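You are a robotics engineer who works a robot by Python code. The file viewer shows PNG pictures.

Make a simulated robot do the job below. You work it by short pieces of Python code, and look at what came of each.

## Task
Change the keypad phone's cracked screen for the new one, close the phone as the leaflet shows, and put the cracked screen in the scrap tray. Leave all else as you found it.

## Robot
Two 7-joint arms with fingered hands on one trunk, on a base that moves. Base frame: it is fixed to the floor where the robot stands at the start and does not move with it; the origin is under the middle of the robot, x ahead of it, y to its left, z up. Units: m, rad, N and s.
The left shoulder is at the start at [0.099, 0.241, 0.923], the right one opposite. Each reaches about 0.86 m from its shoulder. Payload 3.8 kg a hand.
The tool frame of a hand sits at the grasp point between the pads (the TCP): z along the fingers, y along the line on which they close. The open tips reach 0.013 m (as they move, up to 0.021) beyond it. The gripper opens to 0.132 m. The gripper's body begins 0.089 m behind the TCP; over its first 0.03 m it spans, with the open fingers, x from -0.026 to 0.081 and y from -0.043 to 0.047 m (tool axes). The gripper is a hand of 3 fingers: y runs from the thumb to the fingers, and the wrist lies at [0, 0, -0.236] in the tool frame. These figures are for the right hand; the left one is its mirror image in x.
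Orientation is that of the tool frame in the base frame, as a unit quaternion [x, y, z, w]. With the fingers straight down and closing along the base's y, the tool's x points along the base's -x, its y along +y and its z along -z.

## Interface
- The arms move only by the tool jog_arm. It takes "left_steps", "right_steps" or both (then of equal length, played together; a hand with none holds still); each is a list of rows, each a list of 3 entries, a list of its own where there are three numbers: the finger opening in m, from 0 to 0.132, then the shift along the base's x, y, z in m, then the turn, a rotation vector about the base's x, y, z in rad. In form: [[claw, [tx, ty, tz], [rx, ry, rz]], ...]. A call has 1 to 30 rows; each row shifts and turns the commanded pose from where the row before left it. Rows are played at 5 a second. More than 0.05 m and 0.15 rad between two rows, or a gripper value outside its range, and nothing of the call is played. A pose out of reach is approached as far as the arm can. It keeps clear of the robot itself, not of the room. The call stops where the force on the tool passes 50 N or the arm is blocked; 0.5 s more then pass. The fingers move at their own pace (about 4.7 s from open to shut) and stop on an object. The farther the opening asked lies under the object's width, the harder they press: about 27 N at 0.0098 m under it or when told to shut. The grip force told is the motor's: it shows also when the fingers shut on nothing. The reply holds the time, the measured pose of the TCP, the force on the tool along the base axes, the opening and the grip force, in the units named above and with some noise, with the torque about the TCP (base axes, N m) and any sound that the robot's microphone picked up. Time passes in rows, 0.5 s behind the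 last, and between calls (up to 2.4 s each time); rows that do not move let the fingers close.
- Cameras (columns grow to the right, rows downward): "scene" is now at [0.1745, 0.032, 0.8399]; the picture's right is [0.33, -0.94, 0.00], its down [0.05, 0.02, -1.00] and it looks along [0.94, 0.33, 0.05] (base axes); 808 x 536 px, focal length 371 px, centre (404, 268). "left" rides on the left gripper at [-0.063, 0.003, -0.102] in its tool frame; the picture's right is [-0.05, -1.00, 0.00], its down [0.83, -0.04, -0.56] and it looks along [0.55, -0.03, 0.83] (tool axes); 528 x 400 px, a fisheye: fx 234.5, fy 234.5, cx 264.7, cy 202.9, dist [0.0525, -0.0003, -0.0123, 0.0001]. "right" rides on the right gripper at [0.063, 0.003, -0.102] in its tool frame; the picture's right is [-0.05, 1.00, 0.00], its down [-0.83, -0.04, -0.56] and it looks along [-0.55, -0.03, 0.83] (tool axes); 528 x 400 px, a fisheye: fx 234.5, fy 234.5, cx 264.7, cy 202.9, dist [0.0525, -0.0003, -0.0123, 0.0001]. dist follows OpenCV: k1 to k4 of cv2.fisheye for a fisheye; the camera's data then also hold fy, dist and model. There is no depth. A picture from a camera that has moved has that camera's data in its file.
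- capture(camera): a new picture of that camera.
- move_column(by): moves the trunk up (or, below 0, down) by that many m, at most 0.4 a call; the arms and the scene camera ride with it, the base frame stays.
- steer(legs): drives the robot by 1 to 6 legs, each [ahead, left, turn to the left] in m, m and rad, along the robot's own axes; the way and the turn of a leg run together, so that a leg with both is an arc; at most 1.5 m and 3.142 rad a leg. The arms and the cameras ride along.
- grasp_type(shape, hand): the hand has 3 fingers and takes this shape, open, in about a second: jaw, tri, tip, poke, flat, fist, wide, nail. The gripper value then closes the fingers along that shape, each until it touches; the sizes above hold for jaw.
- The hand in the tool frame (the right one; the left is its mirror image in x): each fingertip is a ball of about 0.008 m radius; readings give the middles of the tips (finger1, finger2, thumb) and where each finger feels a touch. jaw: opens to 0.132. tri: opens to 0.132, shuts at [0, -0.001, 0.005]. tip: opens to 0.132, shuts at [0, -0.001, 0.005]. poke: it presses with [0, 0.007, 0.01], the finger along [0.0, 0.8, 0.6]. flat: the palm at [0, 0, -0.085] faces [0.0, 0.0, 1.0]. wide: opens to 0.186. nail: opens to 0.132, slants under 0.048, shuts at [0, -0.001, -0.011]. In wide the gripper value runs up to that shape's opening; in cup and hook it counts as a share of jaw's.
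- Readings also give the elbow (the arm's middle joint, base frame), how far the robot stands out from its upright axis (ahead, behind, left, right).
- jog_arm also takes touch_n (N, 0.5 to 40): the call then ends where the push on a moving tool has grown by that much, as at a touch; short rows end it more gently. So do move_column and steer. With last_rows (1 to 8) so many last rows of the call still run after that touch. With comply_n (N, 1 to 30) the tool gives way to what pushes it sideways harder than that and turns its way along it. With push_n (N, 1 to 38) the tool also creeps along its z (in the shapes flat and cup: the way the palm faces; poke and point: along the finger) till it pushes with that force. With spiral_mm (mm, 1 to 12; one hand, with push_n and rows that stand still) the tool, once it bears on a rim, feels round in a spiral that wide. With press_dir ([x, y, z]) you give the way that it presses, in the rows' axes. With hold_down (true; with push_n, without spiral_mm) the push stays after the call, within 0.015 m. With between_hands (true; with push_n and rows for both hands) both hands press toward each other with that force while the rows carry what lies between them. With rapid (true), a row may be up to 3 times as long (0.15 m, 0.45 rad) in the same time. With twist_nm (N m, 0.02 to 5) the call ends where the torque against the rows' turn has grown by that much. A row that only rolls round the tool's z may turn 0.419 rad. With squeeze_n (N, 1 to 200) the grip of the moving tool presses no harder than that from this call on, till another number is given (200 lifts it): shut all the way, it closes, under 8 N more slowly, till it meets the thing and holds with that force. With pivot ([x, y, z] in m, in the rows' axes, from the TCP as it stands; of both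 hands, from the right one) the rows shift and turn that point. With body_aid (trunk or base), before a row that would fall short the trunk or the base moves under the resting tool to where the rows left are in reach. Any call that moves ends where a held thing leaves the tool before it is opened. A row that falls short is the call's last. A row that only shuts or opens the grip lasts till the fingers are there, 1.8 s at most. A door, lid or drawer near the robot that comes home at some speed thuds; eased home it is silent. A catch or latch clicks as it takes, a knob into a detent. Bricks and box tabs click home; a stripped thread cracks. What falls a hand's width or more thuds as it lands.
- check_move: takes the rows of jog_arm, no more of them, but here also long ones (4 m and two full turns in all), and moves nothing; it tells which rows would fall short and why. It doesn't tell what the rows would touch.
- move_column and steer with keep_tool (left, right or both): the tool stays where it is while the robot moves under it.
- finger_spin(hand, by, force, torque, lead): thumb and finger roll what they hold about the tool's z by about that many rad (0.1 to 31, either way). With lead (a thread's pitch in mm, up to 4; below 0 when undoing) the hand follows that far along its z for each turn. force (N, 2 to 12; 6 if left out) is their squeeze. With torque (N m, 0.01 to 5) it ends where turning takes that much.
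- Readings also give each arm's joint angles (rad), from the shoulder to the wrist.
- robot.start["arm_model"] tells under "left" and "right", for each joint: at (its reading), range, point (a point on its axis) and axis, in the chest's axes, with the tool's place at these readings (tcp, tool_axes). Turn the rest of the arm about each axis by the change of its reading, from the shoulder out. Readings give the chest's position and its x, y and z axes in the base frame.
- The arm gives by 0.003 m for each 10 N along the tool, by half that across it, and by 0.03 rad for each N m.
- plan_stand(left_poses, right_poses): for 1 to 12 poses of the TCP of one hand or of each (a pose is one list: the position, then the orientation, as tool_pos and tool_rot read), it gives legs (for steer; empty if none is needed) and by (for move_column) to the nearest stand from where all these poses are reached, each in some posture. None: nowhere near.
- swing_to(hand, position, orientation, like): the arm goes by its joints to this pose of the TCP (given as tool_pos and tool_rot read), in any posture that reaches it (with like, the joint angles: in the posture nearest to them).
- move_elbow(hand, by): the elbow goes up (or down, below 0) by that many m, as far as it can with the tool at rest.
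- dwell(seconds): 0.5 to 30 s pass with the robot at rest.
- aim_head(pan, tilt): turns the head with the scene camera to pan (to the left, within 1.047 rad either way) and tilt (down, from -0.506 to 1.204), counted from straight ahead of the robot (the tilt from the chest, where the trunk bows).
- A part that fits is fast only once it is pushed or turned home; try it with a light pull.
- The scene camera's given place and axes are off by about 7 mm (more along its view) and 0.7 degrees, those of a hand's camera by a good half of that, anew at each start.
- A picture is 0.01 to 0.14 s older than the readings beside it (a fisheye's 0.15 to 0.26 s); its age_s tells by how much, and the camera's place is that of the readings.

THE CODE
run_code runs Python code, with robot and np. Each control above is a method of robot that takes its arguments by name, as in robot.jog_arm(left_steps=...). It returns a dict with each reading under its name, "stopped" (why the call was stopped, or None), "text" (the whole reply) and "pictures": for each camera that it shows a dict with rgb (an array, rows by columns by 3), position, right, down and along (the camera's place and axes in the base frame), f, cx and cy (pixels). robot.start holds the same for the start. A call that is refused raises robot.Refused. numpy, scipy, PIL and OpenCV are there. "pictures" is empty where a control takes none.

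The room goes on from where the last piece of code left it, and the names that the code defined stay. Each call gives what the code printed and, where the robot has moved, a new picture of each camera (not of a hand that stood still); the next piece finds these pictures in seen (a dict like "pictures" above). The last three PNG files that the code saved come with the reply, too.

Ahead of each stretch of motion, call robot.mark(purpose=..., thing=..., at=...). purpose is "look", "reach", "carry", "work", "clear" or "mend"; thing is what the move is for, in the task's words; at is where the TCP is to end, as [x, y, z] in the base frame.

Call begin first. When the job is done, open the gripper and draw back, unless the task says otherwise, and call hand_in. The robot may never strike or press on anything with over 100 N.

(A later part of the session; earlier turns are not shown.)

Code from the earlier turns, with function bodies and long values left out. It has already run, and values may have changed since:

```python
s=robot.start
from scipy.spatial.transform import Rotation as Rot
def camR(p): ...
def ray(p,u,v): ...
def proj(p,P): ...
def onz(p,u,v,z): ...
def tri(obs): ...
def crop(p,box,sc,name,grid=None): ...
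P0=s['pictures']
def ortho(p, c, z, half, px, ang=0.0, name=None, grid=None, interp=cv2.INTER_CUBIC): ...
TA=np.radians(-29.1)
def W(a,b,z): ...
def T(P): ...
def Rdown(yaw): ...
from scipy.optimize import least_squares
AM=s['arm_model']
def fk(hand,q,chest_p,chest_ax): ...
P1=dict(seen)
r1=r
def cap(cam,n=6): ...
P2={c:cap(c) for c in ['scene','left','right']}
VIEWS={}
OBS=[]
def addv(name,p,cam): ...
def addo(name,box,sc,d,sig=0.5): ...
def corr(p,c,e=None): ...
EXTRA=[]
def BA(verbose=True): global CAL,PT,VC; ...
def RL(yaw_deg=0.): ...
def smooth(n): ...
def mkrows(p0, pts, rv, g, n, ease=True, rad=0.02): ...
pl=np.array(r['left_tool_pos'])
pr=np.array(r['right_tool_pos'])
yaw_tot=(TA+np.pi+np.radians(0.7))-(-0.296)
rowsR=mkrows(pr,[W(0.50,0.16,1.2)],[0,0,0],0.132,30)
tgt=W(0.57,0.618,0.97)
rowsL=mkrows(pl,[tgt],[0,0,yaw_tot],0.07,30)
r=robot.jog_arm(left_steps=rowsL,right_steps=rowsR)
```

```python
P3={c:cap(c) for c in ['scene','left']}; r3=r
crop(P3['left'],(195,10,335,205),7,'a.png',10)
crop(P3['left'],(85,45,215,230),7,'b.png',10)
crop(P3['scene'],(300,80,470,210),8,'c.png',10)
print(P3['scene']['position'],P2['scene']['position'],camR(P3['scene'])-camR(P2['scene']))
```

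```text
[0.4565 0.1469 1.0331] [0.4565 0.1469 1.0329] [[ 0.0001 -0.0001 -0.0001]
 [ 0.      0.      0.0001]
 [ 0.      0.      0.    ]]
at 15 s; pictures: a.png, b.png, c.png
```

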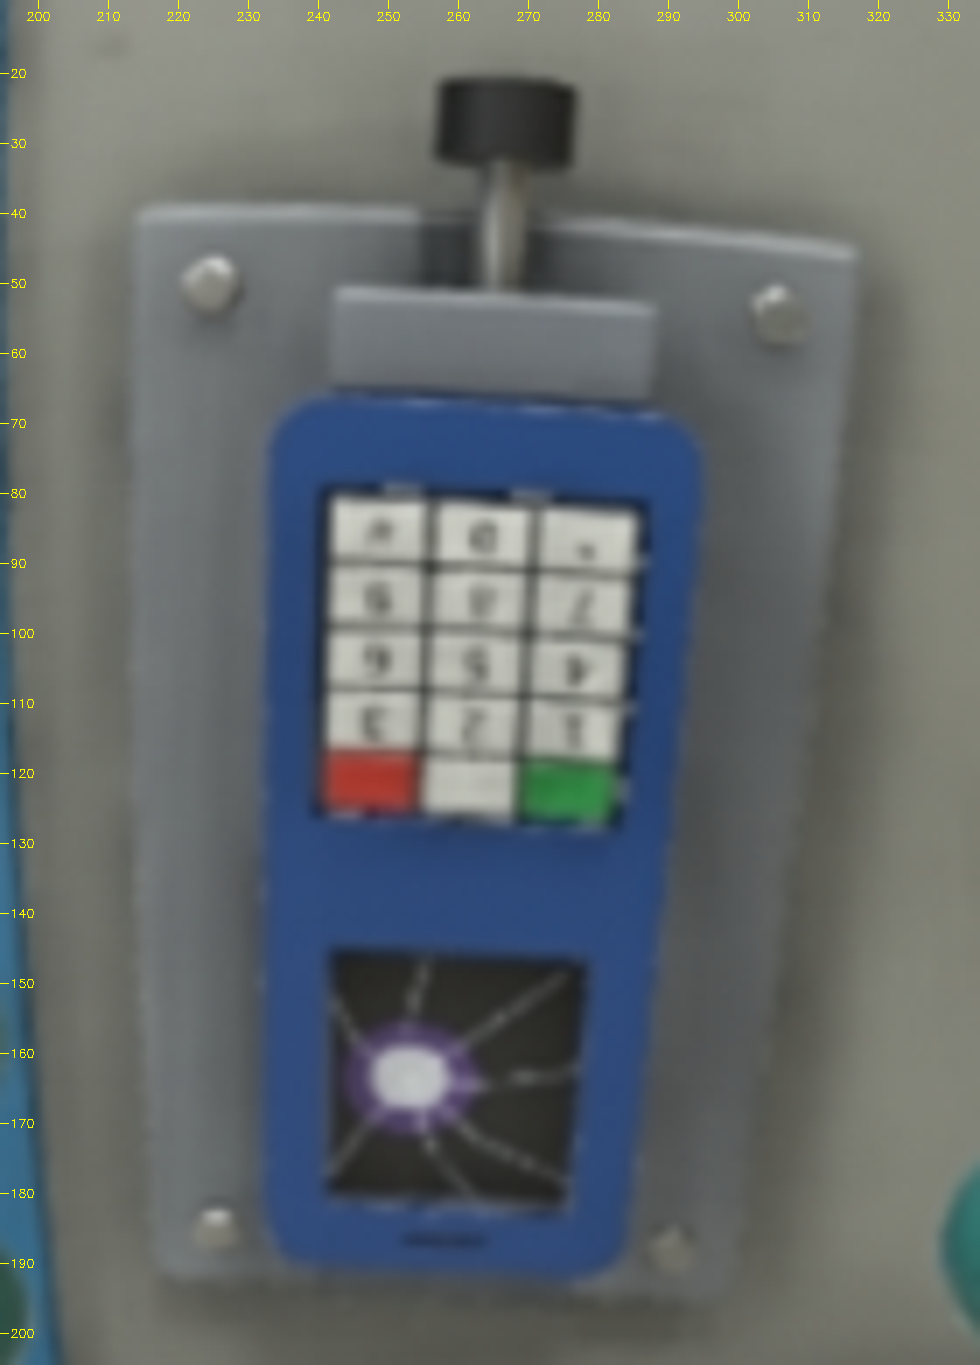

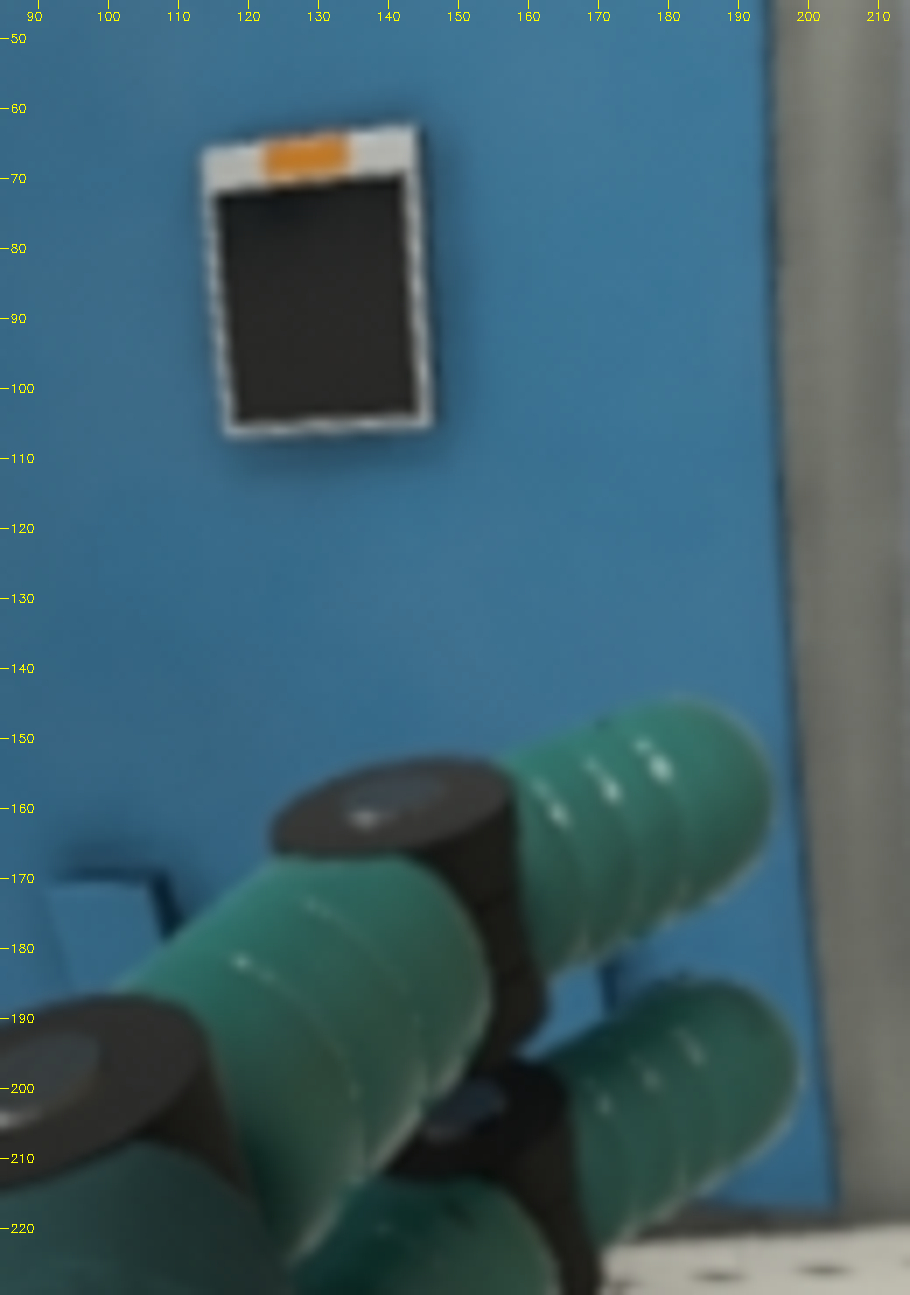

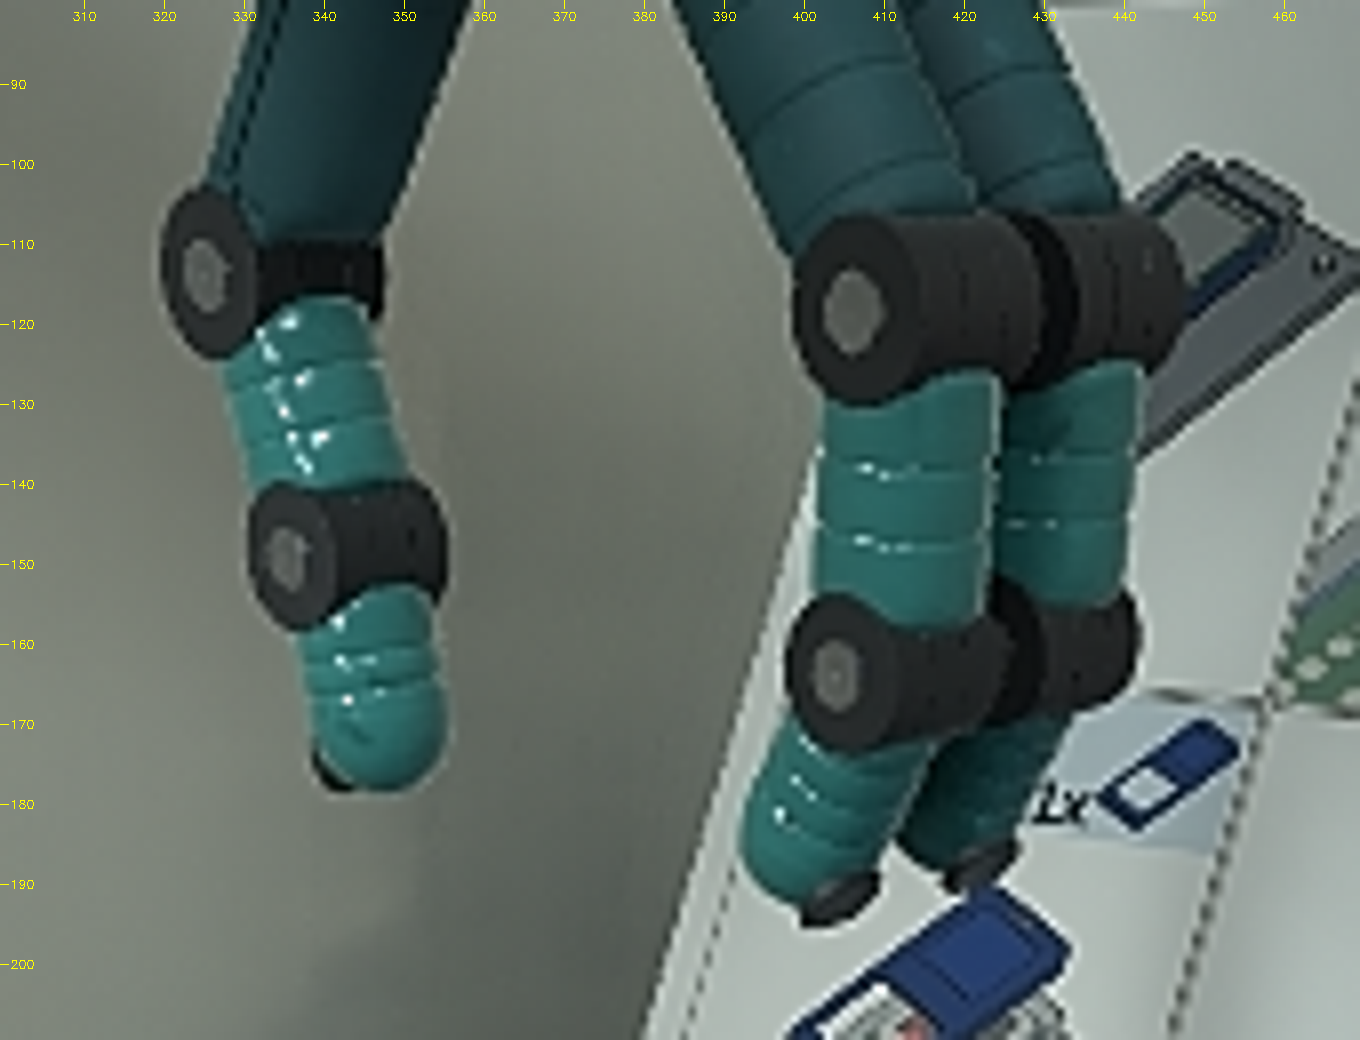

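```python
PAIRS=[(s,P0['left']),(r1,P1['left']),(r3,P3['left'])]
def ortho_R(M):
    U,_,Vt=np.linalg.svd(M); return U@Vt
def mount():
    global MP,MR
    ps=[];Rs=[]
    for rr,p in PAIRS:
        R=Rot.from_quat(rr['left_tool_rot']).as_matrix(); ps.append(R.T@(p['position']-rr['left_tool_pos'])); Rs.append(R.T@camR(p))
    MR=ortho_R(np.mean(Rs,0)); MP=np.clip(np.mean(ps,0),[-.0635,.0025,-.1025],[-.0625,.0035,-.1015]); return np.array(ps)
print(mount(),MP,MR.T)
def toolof(p):
    R=ortho_R(camR(p))@MR.T; return p['position']-R@MP,R
addv('l3',P3['left'],'left'); addv('s3',P3['scene'],'scene')
addo('l3',(195,10),7,dict(green=(567,790),red=(371,780),crack=(410,1077),scNL=(779,317),scNR=(211,286),scFR=(215,1230),scFL=(671,1250),wNL=(589,960),wNR=(329,946),wFR=(326,1196),wFL=(566,1208)),0.4)
addo('l3',(85,45),7,dict(nNR=(201,148),nNL=(417,123),nFL=(432,428),nFR=(223,439),orange=(306,157),mFL=(838,1212)),0.4)
TIPOBS=[]
def addtip(view,pl_,tip,box,sc,XY,sig=1.0): TIPOBS.append((view,pl_,np.array(tip),box[0]+XY[0]/sc-0.5,box[1]+XY[1]/sc-0.5,sig))
f1=[-0.012,0.043,0.0053];f2=[0.012,0.043,0.0053];th=[0,-0.0438,0.004]
addtip('s3',P3['left'],th,(300,80),8,(383,727),0.7); addtip('s3',P3['left'],f1,(300,80),8,(810,842),0.7)
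addtip('l3',P3['left'],f1,(85,45),7,(675,797),1.2); addtip('l3',P3['left'],f2,(85,45),7,(712,1068),1.2); addtip('l3',P3['left'],th,(0,0),1,(343.5,188),1.5)
def tipres(C,V,X):
    out=[]
    for v,pl_,tip,u,w,sig in TIPOBS:
        t,R=toolof(pl_); p=corr(VIEWS[v][0],C[VIEWS[v][1]])
        out.append((proj(p,t+R@tip)-[u,w])/sig)
    return np.array(out)
print(tipres(CAL,None,None))
EXTRA[:]=[tipres]
BA(); print(tipres(CAL,None,None))
ortho(VC['l3'],W(0.575,0.616,0),PT['wNL'][2],0.075,0.00015,TA,'a.png',0.01)
ortho(VC['s2'],W(0.575,0.616,0),PT['wNL'][2],0.075,0.00015,TA,'b.png',0.01);
```

```text
[[-0.0634  0.0029 -0.1023]
 [-0.0609  0.0043 -0.1011]
 [-0.0637  0.0021 -0.1009]] [-0.0627  0.0031 -0.1015] [[-0.0502 -0.9987 -0.0002]
 [ 0.8304 -0.0416 -0.5556]
 [ 0.5549 -0.028   0.8315]]
[[-5.3246 -0.9501]
 [-5.355   0.1504]
 [ 1.2856  6.1402]
 [ 1.4731  5.9627]
 [ 0.9362  3.9769]]
rms 0.5020108884048142
{'scene': array([ 0.0002,  0.0033,  0.004 , -0.0012, -0.0075,  0.0002]), 'left': array([ 0.0004,  0.0049,  0.0017,  0.006 , -0.0001,  0.0008]), 'right': array([ 0.0014, -0.0023, -0.0019,  0.0004,  0.0031, -0.0006])}
s2 [ 0.0211 -0.0445 -0.0428 -0.1236  0.2038 -0.1183]
l2 [-0.0969  0.1377 -0.0095  0.3731  0.2147 -0.3709]
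r2 [-0.0298  0.0366 -0.0053  0.1329 -0.0219  0.1303]
l3 [ 0.1059 -0.1293  0.0577  0.1513  0.2317  0.1279]
s3 [-0. -0. -0.  0. -0. -0.]
green [559.8 628.2 870.2] []
red [560.2 604.  870. ] []
crack [602.7 610.6 863.9] []
scNL [498.3 653.6 832.2] [('l2', 0.1, -0.8)]
scNR [499.1 577.2 832.7] [('r2', 0.4, 0.9)]
scFR [645.1 578.4 833.2] []
wNL [582.9 632.8 867.7] [('r2', 0.2, 0.9)]
wNR [583.3 599.2 867.3] []
wFR [620.5 599.6 867.8] [('l2', -0.1, 0.8)]
wFL [619.8 633.1 867.6] []
nFL [553.7 490.4 827.6] []
nFR [553.1 452.  827.8] []
nNR [506.1 452.8 827.7] []
nNL [506.9 491.4 827.6] []
orange [509.9 472.1 827.5] []
mFL [703.3 546.6 822.1] []
mFR [704.2 356.8 823.4] []
r1NL [640.3 509.  831.1] []
r1NR [642.  483.5 831.2] []
r1FR [676.6 484.  830.8] []
r1FL [675.4 508.9 831.3] []
r2NL [632.  419.  831.5] []
r2NR [633.1 393.1 831.3] []
r2FR [668.3 393.  829.7] []
r2FL [666.9 418.4 830.9] []
mNL [443.8 544.4 821. ] []
mNR [444.8 353.9 821.7] []
[[-0.2417 -0.5291]
 [ 0.0231  0.369 ]
 [-0.0323 -0.5738]
 [ 0.0506  0.242 ]
 [ 1.252  -0.654 ]]
at 15 s; pictures: a.png, b.png
```

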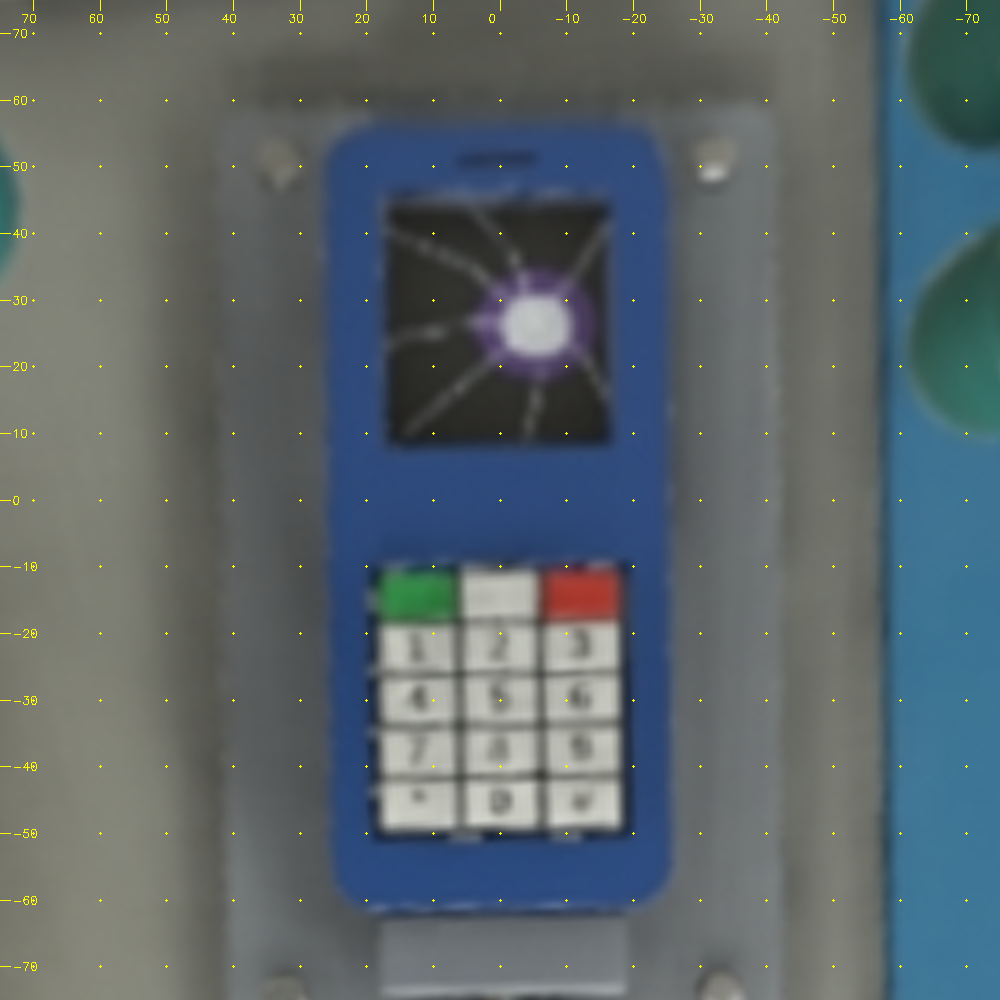

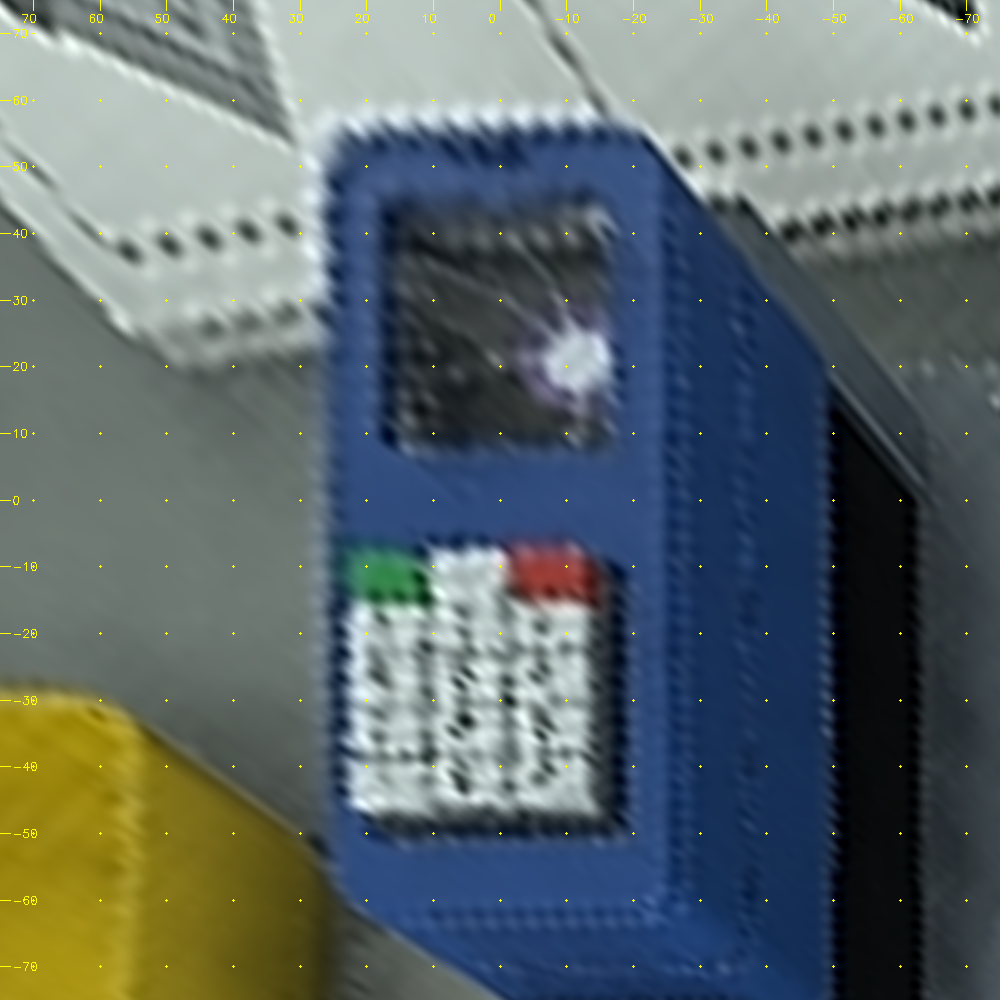

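```python
LAST={'r':r3,'p':P3['left']}
def eul(R):  # error of tool orientation relative to RL(0), in table axes, degrees
    rv=(Rot.from_matrix(R)*RL(0).inv()).as_rotvec(); return np.degrees(T(rv))
def upd(r,show=True):
    p=r['pictures'].get('left') or robot.capture(camera='left')['pictures']['left']
    LAST['r']=r; LAST['p']=p; PAIRS.append((r,p))
    t,R=toolof(p)
    if show:
        skip=('right','trunk','robot x','stands','chest','head','left_tool','left_wrist','left_torque','left_elbow','left joints allow','left_shape')
        print(' | '.join(l for l in r['text'].split('\n') if not l.startswith(skip)))
        print('  stopped:',r['stopped'],'tool(cam)',np.round(T(t)*1000,1),'read',np.round(T(r['left_tool_pos'])*1000,1),'rot',np.round(eul(R),2),'F',np.round(T(r['left_wrist_force']),1),'Tq',np.round(T(r['left_torque']),2),'elbow',np.round(T(r['left_elbow']),3))
    return r
def cur(): return toolof(LAST['p'])
def go(pts,yaw,g,n,rad=0.02,pad=0,**kw):
    t,R=cur(); rv=(RL(yaw)*Rot.from_matrix(R).inv()).as_rotvec() if yaw is not None else np.zeros(3)
    rows=mkrows(t,[W(*p) for p in pts],rv,g,n,rad=rad)+[[g,[0,0,0],[0,0,0]]]*pad
    return upd(robot.jog_arm(left_steps=rows,**kw))
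def rel(d,g,n,rv=(0,0,0),ease=False,pad=0,**kw):
    rows=mkrows(np.zeros(3),[W(*d)],W(*rv),g,n,ease=ease)+[[g,[0,0,0],[0,0,0]]]*pad
    return upd(robot.jog_arm(left_steps=rows,**kw))
def mk(purpose,thing,p): robot.mark(purpose=purpose,thing=thing,at=[float(x) for x in W(*p)])
COV=(0.5725,0.6160,0.8682); YAW=0.4
mk("reach","phone's front cover",COV)
r=go([(0.5725,0.616,0.92),COV],YAW,0.064,10)
P4={c:cap(c) for c in ['scene','left']}
crop(P4['scene'],(310,215,450,325),10,'a.png',10)
```

```text
time_s: 16.3 | left_finger_gap: 0.0632 | left_gripper_force: 0.0 | left_fingertips: [[-0.0128, 0.0384, 0.0054], [0.0122, 0.0391, 0.0047], [-0.0001, -0.0405, 0.0039]] | left_joint angles: [-1.159, 2.56, 1.335, 1.602, -1.251, 1.257, 2.107] | left hand out of reach, approached as far as the arm can: row 4 (row 4: joint 1, 2 at its end (1 is at the shoulder); short by 0.008 m and 0.0 rad)
  stopped: None tool(cam) [570.  617.6 940.9] read [572.  617.4 941.6] rot [-0.09 -0.24  0.92] F [ 0.3 -0.5 -0.9] Tq [-0.06  0.    0.  ] elbow [0.308 0.736 1.26 ]
at 16 s; pictures: scene, left, a.png
```

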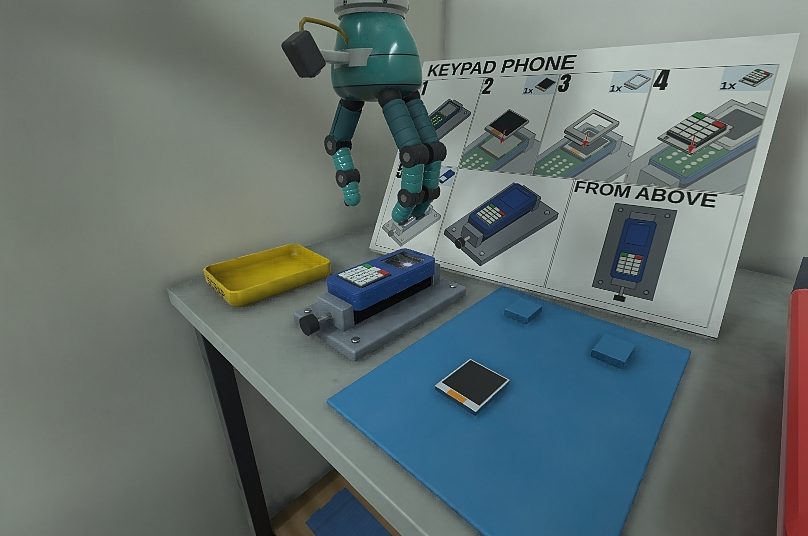

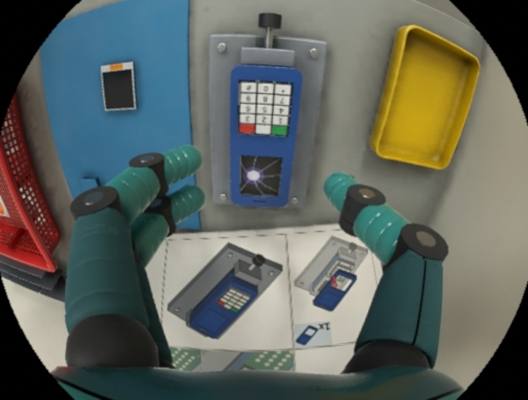

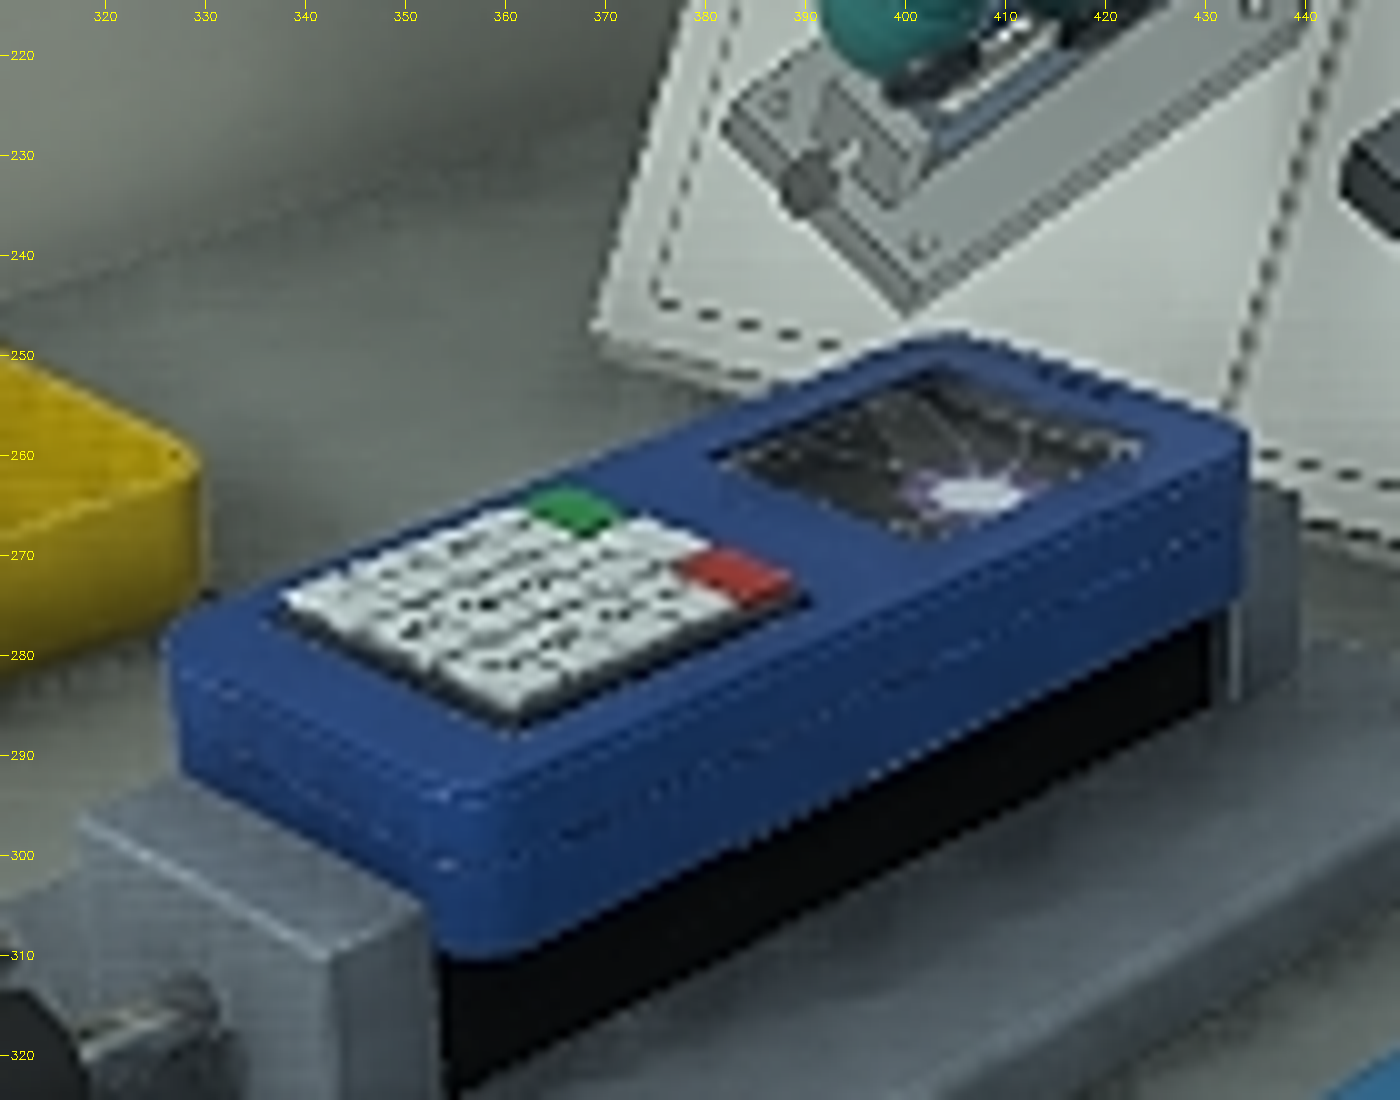

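```python
CP=np.array(r['chest position']); CA=np.array(r['chest axes'])
RG=np.array(AM['left']['range'])
def ik(p,R,q0,cp=None,ca=None,fix=None,w=1e-3):
    cp=CP if cp is None else cp; ca=CA if ca is None else ca
    def f(q):
        t,Rm,pts=fk('left',q,cp,ca)
        e=[t-p,0.3*Rot.from_matrix(ortho_R(Rm)@R.T).as_rotvec(),w*(q-q0)]
        if fix: e.append([q[fix[0]]-fix[1]])
        return np.concatenate(e)
    so=least_squares(f,np.clip(q0,RG[:,0]+1e-4,RG[:,1]-1e-4),bounds=(RG[:,0],RG[:,1]),max_nfev=60)
    return so.x,np.linalg.norm(so.fun[:6])
rng=np.random.default_rng(0)
t,R=cur()
for name,p in [('now',t),('cover',W(*COV))]:
    sols=[]
    for i in range(60):
        q,e=ik(p,RL(0).as_matrix(),rng.uniform(RG[:,0],RG[:,1]))
        if e<1e-3: sols.append(q)
    sols.sort(key=lambda q:(np.sign(q[5]),q[0]))
    print(name)
    for q in sols: print(np.round(q,2),np.round(T(fk('left',q,CP,CA)[2][3]),3))
print(robot.check_move(left_steps=mkrows(t,[W(*COV)],[0,0,0],0.064,8))['text'])
```

```text
now
[-1.15  2.56  1.33  1.61  1.89 -1.26 -1.05] [0.308 0.736 1.26 ]
[ 1.1   0.95 -0.46  1.77  1.28 -2.01 -0.96] [0.33  0.751 1.059]
[ 1.1   0.95 -0.46  1.77  1.28 -2.01 -0.96] [0.33  0.751 1.059]
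[ 1.1   0.95 -0.46  1.77  1.28 -2.01 -0.96] [0.33  0.751 1.059]
[ 1.12  0.98 -0.5   1.77  1.31 -1.97 -0.95] [0.328 0.756 1.068]
[ 1.22  1.1  -0.7   1.78  1.43 -1.82 -0.92] [0.323 0.771 1.107]
[ 1.54  1.26 -1.2   1.79  1.64 -1.53 -0.9 ] [0.318 0.778 1.189]
[ 2.19 -0.32  2.11  1.79 -1.65 -1.46 -2.79] [0.439 0.351 1.209]
[ 2.21  1.22 -2.14  1.79  1.98 -1.08 -1.02] [0.329 0.736 1.308]
[ 2.28 -0.26  2.25  1.79 -1.73 -1.35 -2.77] [0.438 0.356 1.237]
[ 2.47 -0.07  2.57  1.78 -1.96 -1.08 -2.69] [0.429 0.389 1.307]
[-1.12  2.56  1.28  1.61 -1.22  1.24  2.09] [0.309 0.734 1.265]
[-1.11  2.57  1.27  1.61 -1.22  1.23  2.09] [0.309 0.733 1.266]
[-1.11  2.57  1.27  1.61 -1.22  1.23  2.09] [0.309 0.733 1.266]
[-1.11  2.57  1.27  1.61 -1.22  1.23  2.08] [0.309 0.733 1.266]
[-1.11  2.57  1.26  1.61 -1.22  1.23  2.08] [0.309 0.733 1.267]
[-1.11  2.57  1.26  1.61 -1.22  1.23  2.08] [0.309 0.733 1.267]
[-1.11  2.57  1.26  1.61 -1.22  1.23  2.08] [0.309 0.733 1.267]
[ 1.1   0.95 -0.46  1.77 -1.86  2.01  2.18] [0.33  0.751 1.059]
[ 1.1   0.95 -0.46  1.77 -1.86  2.01  2.18] [0.33  0.751 1.059]
[ 1.1   0.95 -0.46  1.77 -1.86  2.01  2.18] [0.33  0.751 1.059]
[ 1.59 -0.38  1.26  1.79  1.88  2.01  0.42] [0.433 0.379 1.06 ]
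[ 1.59 -0.38  1.26  1.79  1.88  2.01  0.42] [0.433 0.379 1.06 ]
[ 1.59 -0.38  1.26  1.79  1.88  2.01  0.42] [0.433 0.379 1.06 ]
[ 1.64  1.28 -1.33  1.79 -1.46  1.46  2.23] [0.318 0.776 1.207]
[ 1.68  1.29 -1.39  1.79 -1.44  1.43  2.23] [0.318 0.775 1.215]
[ 1.78  1.29 -1.53  1.8  -1.4   1.37  2.22] [0.319 0.771 1.232]
[ 1.95 -0.4   1.75  1.8   1.65  1.7   0.36] [0.44  0.351 1.142]
[ 2.19 -0.32  2.11  1.79  1.49  1.46  0.36] [0.439 0.351 1.209]
[ 2.21 -0.31  2.13  1.79  1.47  1.44  0.36] [0.439 0.351 1.214]
[ 2.32 -0.24  2.3   1.78  1.38  1.31  0.38] [0.437 0.36  1.25 ]
[ 2.41 -0.15  2.45  1.78  1.28  1.18  0.41] [0.433 0.374 1.282]
[ 2.47 -0.08  2.56  1.78  1.19  1.09  0.45] [0.429 0.387 1.306]
[ 2.47 -0.07  2.57  1.78  1.18  1.08  0.45] [0.429 0.389 1.307]
[ 2.47  1.03 -2.57  1.78 -0.86  0.83  1.94] [0.344 0.681 1.363]
[ 2.47  1.03 -2.57  1.78 -0.86  0.83  1.94] [0.344 0.681 1.363]
cover
[ 0.93  0.79 -0.36  1.74  1.02 -2.01 -1.08] [0.317 0.724 0.993]
[ 0.93  0.79 -0.36  1.74  1.02 -2.01 -1.08] [0.317 0.724 0.993]
[ 0.94  0.81 -0.39  1.74  1.05 -1.98 -1.06] [0.317 0.729 0.999]
[ 0.98  0.88 -0.48  1.74  1.14 -1.9  -1.02] [0.315 0.742 1.019]
[ 0.99  0.9  -0.51  1.75  1.16 -1.88 -1.01] [0.315 0.745 1.024]
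[ 1.02  0.95 -0.58  1.75  1.21 -1.83 -0.99] [0.315 0.753 1.039]
[ 1.08  1.02 -0.69  1.75  1.28 -1.74 -0.96] [0.315 0.763 1.061]
[ 1.32 -0.38  1.08  1.76 -1.01 -2.01 -2.58] [0.405 0.395 0.993]
[ 1.49  1.21 -1.33  1.76  1.56 -1.36 -0.9 ] [0.326 0.774 1.166]
[ 1.74  1.22 -1.68  1.77  1.68 -1.18 -0.91] [0.336 0.763 1.214]
[ 1.76  1.22 -1.71  1.77  1.69 -1.17 -0.91] [0.337 0.762 1.218]
[ 1.84  1.21 -1.82  1.76  1.73 -1.11 -0.92] [0.341 0.756 1.232]
[ 1.98  1.18 -2.02  1.76  1.82 -1.01 -0.94] [0.349 0.743 1.258]
[ 2.01  1.17 -2.07  1.76  1.84 -0.98 -0.95] [0.351 0.739 1.263]
[ 2.29 -0.15  2.54  1.75 -1.77 -1.05 -2.76] [0.448 0.385 1.247]
[ 0.93  0.79 -0.36  1.74 -2.12  2.01  2.06] [0.317 0.724 0.993]
[ 1.01  0.94 -0.57  1.75 -1.94  1.84  2.15] [0.315 0.752 1.036]
[ 1.1   1.03 -0.73  1.75 -1.84  1.72  2.19] [0.316 0.765 1.068]
[ 1.24  1.13 -0.96  1.76 -1.73  1.57  2.22] [0.319 0.774 1.11 ]
[ 1.25  1.14 -0.98  1.76 -1.72  1.56  2.23] [0.319 0.774 1.113]
[ 1.26  1.14 -0.99  1.76 -1.71  1.55  2.23] [0.319 0.775 1.115]
[ 1.32 -0.38  1.08  1.76  2.13  2.01  0.56] [0.405 0.395 0.993]
[ 1.37 -0.4   1.16  1.76  2.08  1.96  0.53] [0.409 0.387 1.004]
[ 1.37 -0.4   1.16  1.76  2.08  1.96  0.53] [0.409 0.387 1.004]
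[ 1.37 -0.4   1.16  1.76  2.08  1.96  0.53] [0.409 0.387 1.004]
[ 1.37 -0.4   1.16  1.76  2.08  1.96  0.53] [0.409 0.387 1.004]
[ 1.54  1.22 -1.4   1.77 -1.56  1.33  2.24] [0.328 0.773 1.176]
[ 1.71  1.23 -1.65  1.77 -1.48  1.2   2.24] [0.335 0.765 1.209]
[ 1.78  1.22 -1.74  1.76 -1.44  1.15  2.23] [0.338 0.761 1.221]
[ 1.95 -0.4   1.99  1.76  1.69  1.47  0.37] [0.439 0.351 1.137]
[ 1.95 -0.4   1.99  1.76  1.69  1.47  0.37] [0.439 0.351 1.137]
[ 1.95 -0.4   1.99  1.76  1.69  1.47  0.37] [0.439 0.351 1.137]
[ 1.95 -0.4   1.99  1.76  1.69  1.47  0.37] [0.439 0.351 1.137]
[ 2.1  -0.33  2.2   1.76  1.59  1.32  0.36] [0.444 0.356 1.178]
[ 2.17  1.08 -2.33  1.75 -1.14  0.83  2.12] [0.364 0.712 1.296]
[ 2.25 -0.19  2.47  1.75  1.43  1.11  0.37] [0.448 0.376 1.232]
[ 2.3   0.95 -2.57  1.75 -0.91  0.68  1.98] [0.379 0.675 1.325]
[ 2.3  -0.13  2.57  1.75  1.35  1.02  0.39] [0.448 0.389 1.254]
left hand would fall short: row 3, 4, 5, 6, 8 (row 3: joint 1, 2 at its end (1 is at the shoulder); short by 0.013 m and 0.0 rad; another posture of the arm reaches the last pose; with body_aid the robot looks for a place from which the rows are in reach)
left fingertips at the last pose, as now bent (base frame): [[0.771, 0.231, 0.864], [0.792, 0.219, 0.864], [0.819, 0.295, 0.865]]
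at 16 s; pictures: scene
```

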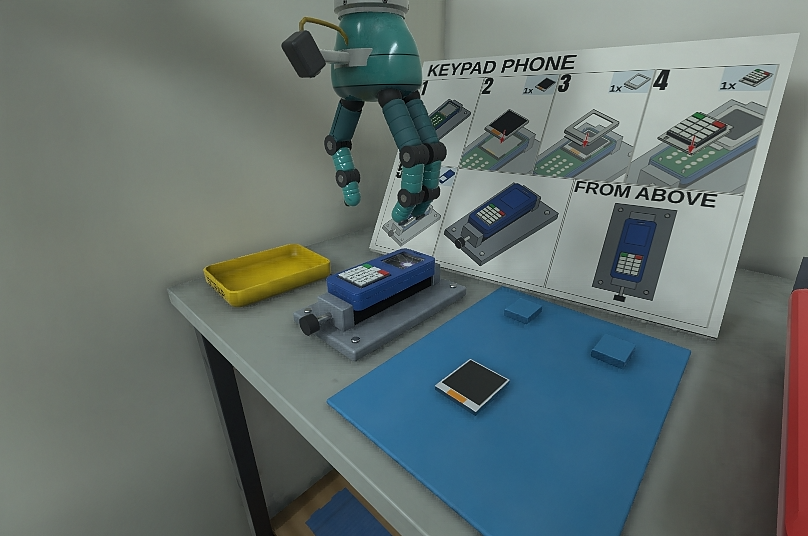

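```python
q0=np.array(r['left_joint angles'])
for q1 in [1.2,1.6,2.0,2.3]:
    q,e=ik(t,RL(0).as_matrix(),np.array([q1,1.2,-1.4,1.78,-1.4,1.3,2.2]),fix=(0,q1))
    print('target',np.round(q,2),e)
    for u in np.linspace(0,1,9):
        tt,RR,pts=fk('left',q0+(q-q0)*u,CP,CA); print('  ',np.round(T(tt),3),'wrist',np.round(T(pts[5]),3),'elbow',np.round(T(pts[3]),3))
def chest(dz):
    u=-dz/0.22; pitch=np.arcsin(0.2531)*(1-u)+np.arcsin(0.5921)*u
    Rz=Rot.from_euler('z',-0.298).as_matrix()
    cp=np.array([0.2563,0.1543,0])+Rz@np.array([0.0093+0.061*u,-0.001,1.1572+dz])
    return cp,(Rz@Rot.from_euler('y',pitch).as_matrix()).T
for dz in [-0.08,-0.12,-0.16,-0.2]:
    print(dz)
    for p in [COV,(0.53,0.47,0.825),(0.65,0.405,0.83),(0.52,0.39,0.825),(0.52,0.77,0.83)]:
        q,e=ik(W(*p),RL(0).as_matrix(),np.array([-0.5,2.5,1,1.6,-1.2,1.2,2.1]),*chest(dz)); print('  ',p,np.round(q,2),round(e,4))
```

```text
target [ 1.2   1.08 -0.66  1.78 -1.73  1.85  2.22] 9.732294258514571e-06
   [0.572 0.618 0.94 ] wrist [0.571 0.618 1.177] elbow [0.309 0.737 1.258]
   [0.551 0.734 1.012] wrist [0.535 0.691 1.243] elbow [0.249 0.757 1.3  ]
   [0.503 0.822 1.057] wrist [0.483 0.759 1.284] elbow [0.185 0.778 1.307]
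   [0.453 0.874 1.059] wrist [0.433 0.813 1.287] elbow [0.135 0.798 1.281]
   [0.426 0.886 1.025] wrist [0.408 0.846 1.257] elbow [0.111 0.815 1.231]
   [0.436 0.859 0.976] wrist [0.419 0.847 1.212] elbow [0.124 0.826 1.173]
   [0.475 0.797 0.939] wrist [0.465 0.809 1.174] elbow [0.17  0.824 1.122]
   [0.526 0.712 0.926] wrist [0.524 0.73  1.162] elbow [0.242 0.806 1.095]
   [0.57  0.618 0.941] wrist [0.57  0.618 1.177] elbow [0.324 0.769 1.1  ]
target [ 1.6   1.28 -1.28  1.79 -1.48  1.49  2.23] 1.2470220665362933e-06
   [0.572 0.618 0.94 ] wrist [0.571 0.618 1.177] elbow [0.309 0.737 1.258]
   [0.555 0.73  1.009] wrist [0.537 0.687 1.24 ] elbow [0.253 0.752 1.307]
   [0.512 0.816 1.052] wrist [0.487 0.756 1.279] elbow [0.191 0.769 1.32 ]
   [0.469 0.865 1.053] wrist [0.439 0.811 1.281] elbow [0.142 0.789 1.3  ]
   [0.451 0.87  1.017] wrist [0.418 0.841 1.249] elbow [0.121 0.808 1.257]
   [0.468 0.835 0.971] wrist [0.435 0.836 1.205] elbow [0.137 0.822 1.21 ]
   [0.505 0.767 0.938] wrist [0.482 0.792 1.172] elbow [0.184 0.824 1.177]
   [0.544 0.686 0.929] wrist [0.534 0.714 1.164] elbow [0.251 0.81  1.171]
   [0.57  0.618 0.941] wrist [0.57  0.618 1.177] elbow [0.318 0.777 1.2  ]
target [ 2.    1.28 -1.83  1.79 -1.3   1.23  2.18] 1.7707217535947339e-06
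   [0.572 0.618 0.94 ] wrist [0.571 0.618 1.177] elbow [0.309 0.737 1.258]
   [0.555 0.736 1.01 ] wrist [0.535 0.693 1.242] elbow [0.25  0.75  1.313]
   [0.511 0.825 1.051] wrist [0.479 0.769 1.278] elbow [0.184 0.768 1.326]
   [0.47  0.869 1.041] wrist [0.43  0.827 1.27 ] elbow [0.135 0.789 1.301]
   [0.463 0.861 0.996] wrist [0.417 0.852 1.227] elbow [0.122 0.809 1.256]
   [0.491 0.806 0.948] wrist [0.446 0.835 1.178] elbow [0.149 0.822 1.213]
   [0.53  0.726 0.922] wrist [0.499 0.776 1.151] elbow [0.206 0.819 1.195]
   [0.557 0.652 0.92 ] wrist [0.546 0.695 1.153] elbow [0.272 0.798 1.214]
   [0.57  0.618 0.941] wrist [0.57  0.618 1.177] elbow [0.323 0.757 1.27 ]
target [ 2.3   1.18 -2.27  1.78 -1.09  1.    2.09] 6.385769713387643e-06
   [0.572 0.618 0.94 ] wrist [0.571 0.618 1.177] elbow [0.309 0.737 1.258]
   [0.553 0.743 1.011] wrist [0.53  0.704 1.243] elbow [0.244 0.752 1.315]
   [0.505 0.833 1.044] wrist [0.467 0.788 1.273] elbow [0.173 0.772 1.324]
   [0.47  0.867 1.019] wrist [0.419 0.847 1.248] elbow [0.127 0.795 1.29 ]
   [0.478 0.837 0.962] wrist [0.418 0.861 1.19 ] elbow [0.127 0.815 1.239]
   [0.516 0.757 0.916] wrist [0.463 0.823 1.137] elbow [0.171 0.823 1.201]
   [0.549 0.664 0.899] wrist [0.521 0.747 1.118] elbow [0.24  0.811 1.2  ]
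   [0.563 0.607 0.905] wrist [0.559 0.667 1.134] elbow [0.304 0.776 1.245]
   [0.57  0.618 0.941] wrist [0.57  0.618 1.177] elbow [0.332 0.722 1.325]
-0.08
   (0.5725, 0.616, 0.8682) [-0.71  2.53  0.96  1.72 -1.09  1.13  2.09] 0.0
   (0.53, 0.47, 0.825) [-1.15  2.57  1.53  2.05 -1.48  1.22  2.64] 0.0329
   (0.65, 0.405, 0.83) [-1.15  2.57  1.56  1.92 -1.45  1.08  2.51] 0.1307
   (0.52, 0.39, 0.825) [-1.15  2.57  1.57  2.18 -1.51  1.14  2.78] 0.0826
   (0.52, 0.77, 0.83) [-0.79  2.25  0.84  1.63 -1.16  1.1   1.73] 0.0
-0.12
   (0.5725, 0.616, 0.8682) [-0.56  2.46  0.99  1.75 -1.08  1.24  2.11] 0.0
   (0.53, 0.47, 0.825) [-1.01  2.57  1.57  2.05 -1.4   1.32  2.67] 0.0177
   (0.65, 0.405, 0.83) [-1.    2.57  1.57  1.9  -1.38  1.16  2.52] 0.1151
   (0.52, 0.39, 0.825) [-0.96  2.57  1.57  2.18 -1.39  1.21  2.8 ] 0.0687
   (0.52, 0.77, 0.83) [-0.61  2.15  0.88  1.69 -1.2   1.25  1.76] 0.0
-0.16
   (0.5725, 0.616, 0.8682) [-0.41  2.4   1.04  1.77 -1.07  1.37  2.13] 0.0
   (0.53, 0.47, 0.825) [-0.82  2.57  1.57  2.04 -1.29  1.4   2.69] 0.0054
   (0.65, 0.405, 0.83) [-0.84  2.57  1.57  1.88 -1.3   1.24  2.53] 0.1023
   (0.52, 0.39, 0.825) [-0.77  2.57  1.57  2.17 -1.27  1.27  2.82] 0.0573
   (0.52, 0.77, 0.83) [-0.48  2.06  0.97  1.72 -1.24  1.42  1.79] 0.0
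-0.2
   (0.5725, 0.616, 0.8682) [-0.28  2.36  1.09  1.76 -1.05  1.5   2.15] 0.0
   (0.53, 0.47, 0.825) [-0.42  2.57  1.32  2.04 -1.09  1.35  2.64] 0.0
   (0.65, 0.405, 0.83) [-0.68  2.57  1.57  1.86 -1.23  1.32  2.54] 0.0926
   (0.52, 0.39, 0.825) [-0.58  2.57  1.57  2.15 -1.16  1.34  2.82] 0.0486
   (0.52, 0.77, 0.83) [-0.37  2.    1.09  1.73 -1.25  1.59  1.81] 0.0
at 16 s; pictures: none, as the robot has not moved
```

```python
B0=np.array([0.2563,0.1543,0]); H0=-0.298
def chest2(da,db,dh):
    Rz=Rot.from_euler('z',dh).as_matrix()
    return B0+W(da,db,0)+Rz@(CP-B0),(Rz@CA.T).T
def swing_eval(q0,q,cp,ca):
    L=[fk('left',q0+(q-q0)*u,cp,ca) for u in np.linspace(0,1,25)]
    tt=np.array([T(x[0]) for x in L]); wr=np.array([T(x[2][5]) for x in L]); el=np.array([T(x[2][3]) for x in L]); fa=np.array([T(x[2][4]) for x in L])
    d=tt[-1]-tt[0]; u=np.clip((tt-tt[0])@d/max(d@d,1e-9),0,1); dev=np.linalg.norm(tt-tt[0]-u[:,None]*d,axis=1).max()
    return np.round([dev,tt[:,1].max(),wr[:,1].max(),el[:,1].max(),fa[:,1].max(),tt[:,2].min(),tt[:,0].max()],3)
for uv in [(226,100),(220,135),(212,190)]: print(T(onz(VC['l2'],*uv,0.0)))
for da,db,dh in [(0,-0.08,0),(0,-0.10,0),(0,-0.12,0),(0.02,-0.12,0),(0,-0.14,0),(0,-0.10,0.1),(0,-0.12,0.15),(0,-0.10,-0.1),(0,-0.08,-0.2),(0,-0.1,-0.2)]:
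    cp,ca=chest2(da,db,dh)
    print((da,db,dh),'start',T(fk('left',q0,cp,ca)[0]))
    for q1 in [1.3,1.7,2.1]:
        q,e=ik(W(0.5725,0.616,0.94),RL(0.4).as_matrix(),np.array([q1,1.2,-1.4,1.78,-1.4,1.3,2.2]),cp,ca,fix=(0,q1))
        print('   ',np.round(q,2),swing_eval(q0,q,cp,ca))
```

```text
[0.2653 0.8545 0.    ]
[0.0563 0.8473 0.    ]
[-0.3258  0.834   0.    ]
(0, -0.08, 0) start [0.5718 0.5376 0.9404]
    [ 1.3   1.29 -0.89  1.65 -1.6   1.65  2.01] [0.263 0.821 0.785 0.746 0.776 0.934 0.572]
    [ 1.7   1.38 -1.48  1.66 -1.39  1.39  1.99] [0.254 0.816 0.789 0.743 0.773 0.928 0.572]
    [ 2.1   1.34 -2.05  1.65 -1.19  1.16  1.92] [0.246 0.814 0.8   0.741 0.775 0.907 0.572]
(0, -0.1, 0) start [0.5718 0.5176 0.9404]
    [ 1.3   1.31 -0.9   1.6  -1.59  1.64  1.95] [0.254 0.808 0.773 0.726 0.758 0.935 0.572]
    [ 1.7   1.4  -1.5   1.61 -1.38  1.38  1.93] [0.245 0.804 0.777 0.723 0.756 0.928 0.572]
    [ 2.1   1.35 -2.08  1.61 -1.17  1.16  1.86] [0.237 0.801 0.788 0.721 0.758 0.906 0.572]
(0, -0.12, 0) start [0.5718 0.4976 0.9404]
    [ 1.3   1.33 -0.91  1.56 -1.58  1.63  1.89] [0.247 0.796 0.761 0.706 0.741 0.936 0.572]
    [ 1.7   1.41 -1.51  1.57 -1.37  1.38  1.86] [0.237 0.792 0.765 0.702 0.739 0.928 0.572]
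    [ 2.1   1.36 -2.1   1.56 -1.15  1.16  1.79] [0.228 0.789 0.777 0.701 0.741 0.903 0.572]
(0.02, -0.12, 0) start [0.5918 0.4976 0.9404]
    [ 1.3   1.41 -0.96  1.64 -1.53  1.58  1.91] [0.224 0.782 0.745 0.705 0.734 0.938 0.592]
    [ 1.7   1.48 -1.52  1.65 -1.37  1.37  1.89] [0.221 0.783 0.752 0.701 0.733 0.932 0.592]
    [ 2.1   1.43 -2.08  1.65 -1.2   1.17  1.83] [0.216 0.783 0.764 0.7   0.736 0.912 0.592]
(0, -0.14, 0) start [0.5718 0.4776 0.9404]
    [ 1.3   1.35 -0.92  1.51 -1.57  1.62  1.82] [0.24  0.785 0.75  0.685 0.724 0.936 0.572]
    [ 1.7   1.42 -1.53  1.52 -1.35  1.38  1.8 ] [0.23  0.781 0.755 0.682 0.722 0.927 0.572]
    [ 2.1   1.37 -2.13  1.51 -1.13  1.16  1.72] [0.221 0.777 0.766 0.681 0.724 0.901 0.572]
(0, -0.1, 0.1) start [0.5339 0.5581 0.9404]
    [ 1.3   1.08 -0.76  1.49 -1.74  1.78  1.9 ] [0.333 0.854 0.82  0.724 0.772 0.922 0.572]
    [ 1.7   1.23 -1.44  1.5  -1.41  1.43  1.9 ] [0.306 0.84  0.817 0.724 0.769 0.916 0.572]
    [ 2.1   1.18 -2.07  1.5  -1.11  1.15  1.8 ] [0.29  0.831 0.824 0.724 0.77  0.889 0.572]
(0, -0.12, 0.15) start [0.5135 0.5568 0.9404]
    [ 1.3   0.97 -0.67  1.38 -1.85  1.85  1.79] [0.371 0.865 0.829 0.7   0.759 0.913 0.572]
    [ 1.7   1.16 -1.42  1.39 -1.42  1.46  1.81] [0.333 0.844 0.823 0.703 0.756 0.908 0.572]
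    [ 2.1   1.1  -2.1   1.39 -1.04  1.15  1.7 ] [0.312 0.83  0.828 0.703 0.757 0.876 0.572]
(0, -0.1, -0.1) start [0.6054 0.4736 0.9404]
    [ 1.3   1.52 -1.02  1.71 -1.48  1.51  1.97] [0.191 0.761 0.725 0.719 0.738 0.94  0.608]
    [ 1.7   1.57 -1.55  1.71 -1.36  1.34  1.95] [0.194 0.767 0.735 0.715 0.738 0.936 0.608]
    [ 2.1   1.53 -2.08  1.71 -1.24  1.18  1.9 ] [0.195 0.772 0.749 0.714 0.741 0.922 0.609]
(0, -0.08, -0.2) start [0.6345 0.4465 0.9404]
    [ 1.3   1.7  -1.12  1.84 -1.41  1.4   2.04] [0.154 0.729 0.69  0.727 0.731 0.94  0.641]
    [ 1.7   1.72 -1.59  1.84 -1.36  1.31  2.02] [0.167 0.743 0.705 0.725 0.734 0.94  0.642]
    [ 2.1   1.69 -2.07  1.83 -1.31  1.22  1.99] [0.178 0.755 0.721 0.725 0.739 0.935 0.643]
(0, -0.1, -0.2) start [0.6345 0.4265 0.9404]
    [ 1.3   1.72 -1.14  1.79 -1.39  1.39  1.97] [0.148 0.719 0.68  0.707 0.714 0.94  0.641]
    [ 1.7   1.74 -1.61  1.8  -1.35  1.31  1.95] [0.162 0.733 0.695 0.705 0.718 0.94  0.643]
    [ 2.1   1.71 -2.08  1.79 -1.3   1.22  1.93] [0.172 0.745 0.711 0.705 0.723 0.935 0.644]
at 16 s; pictures: none, as the robot has not moved
```

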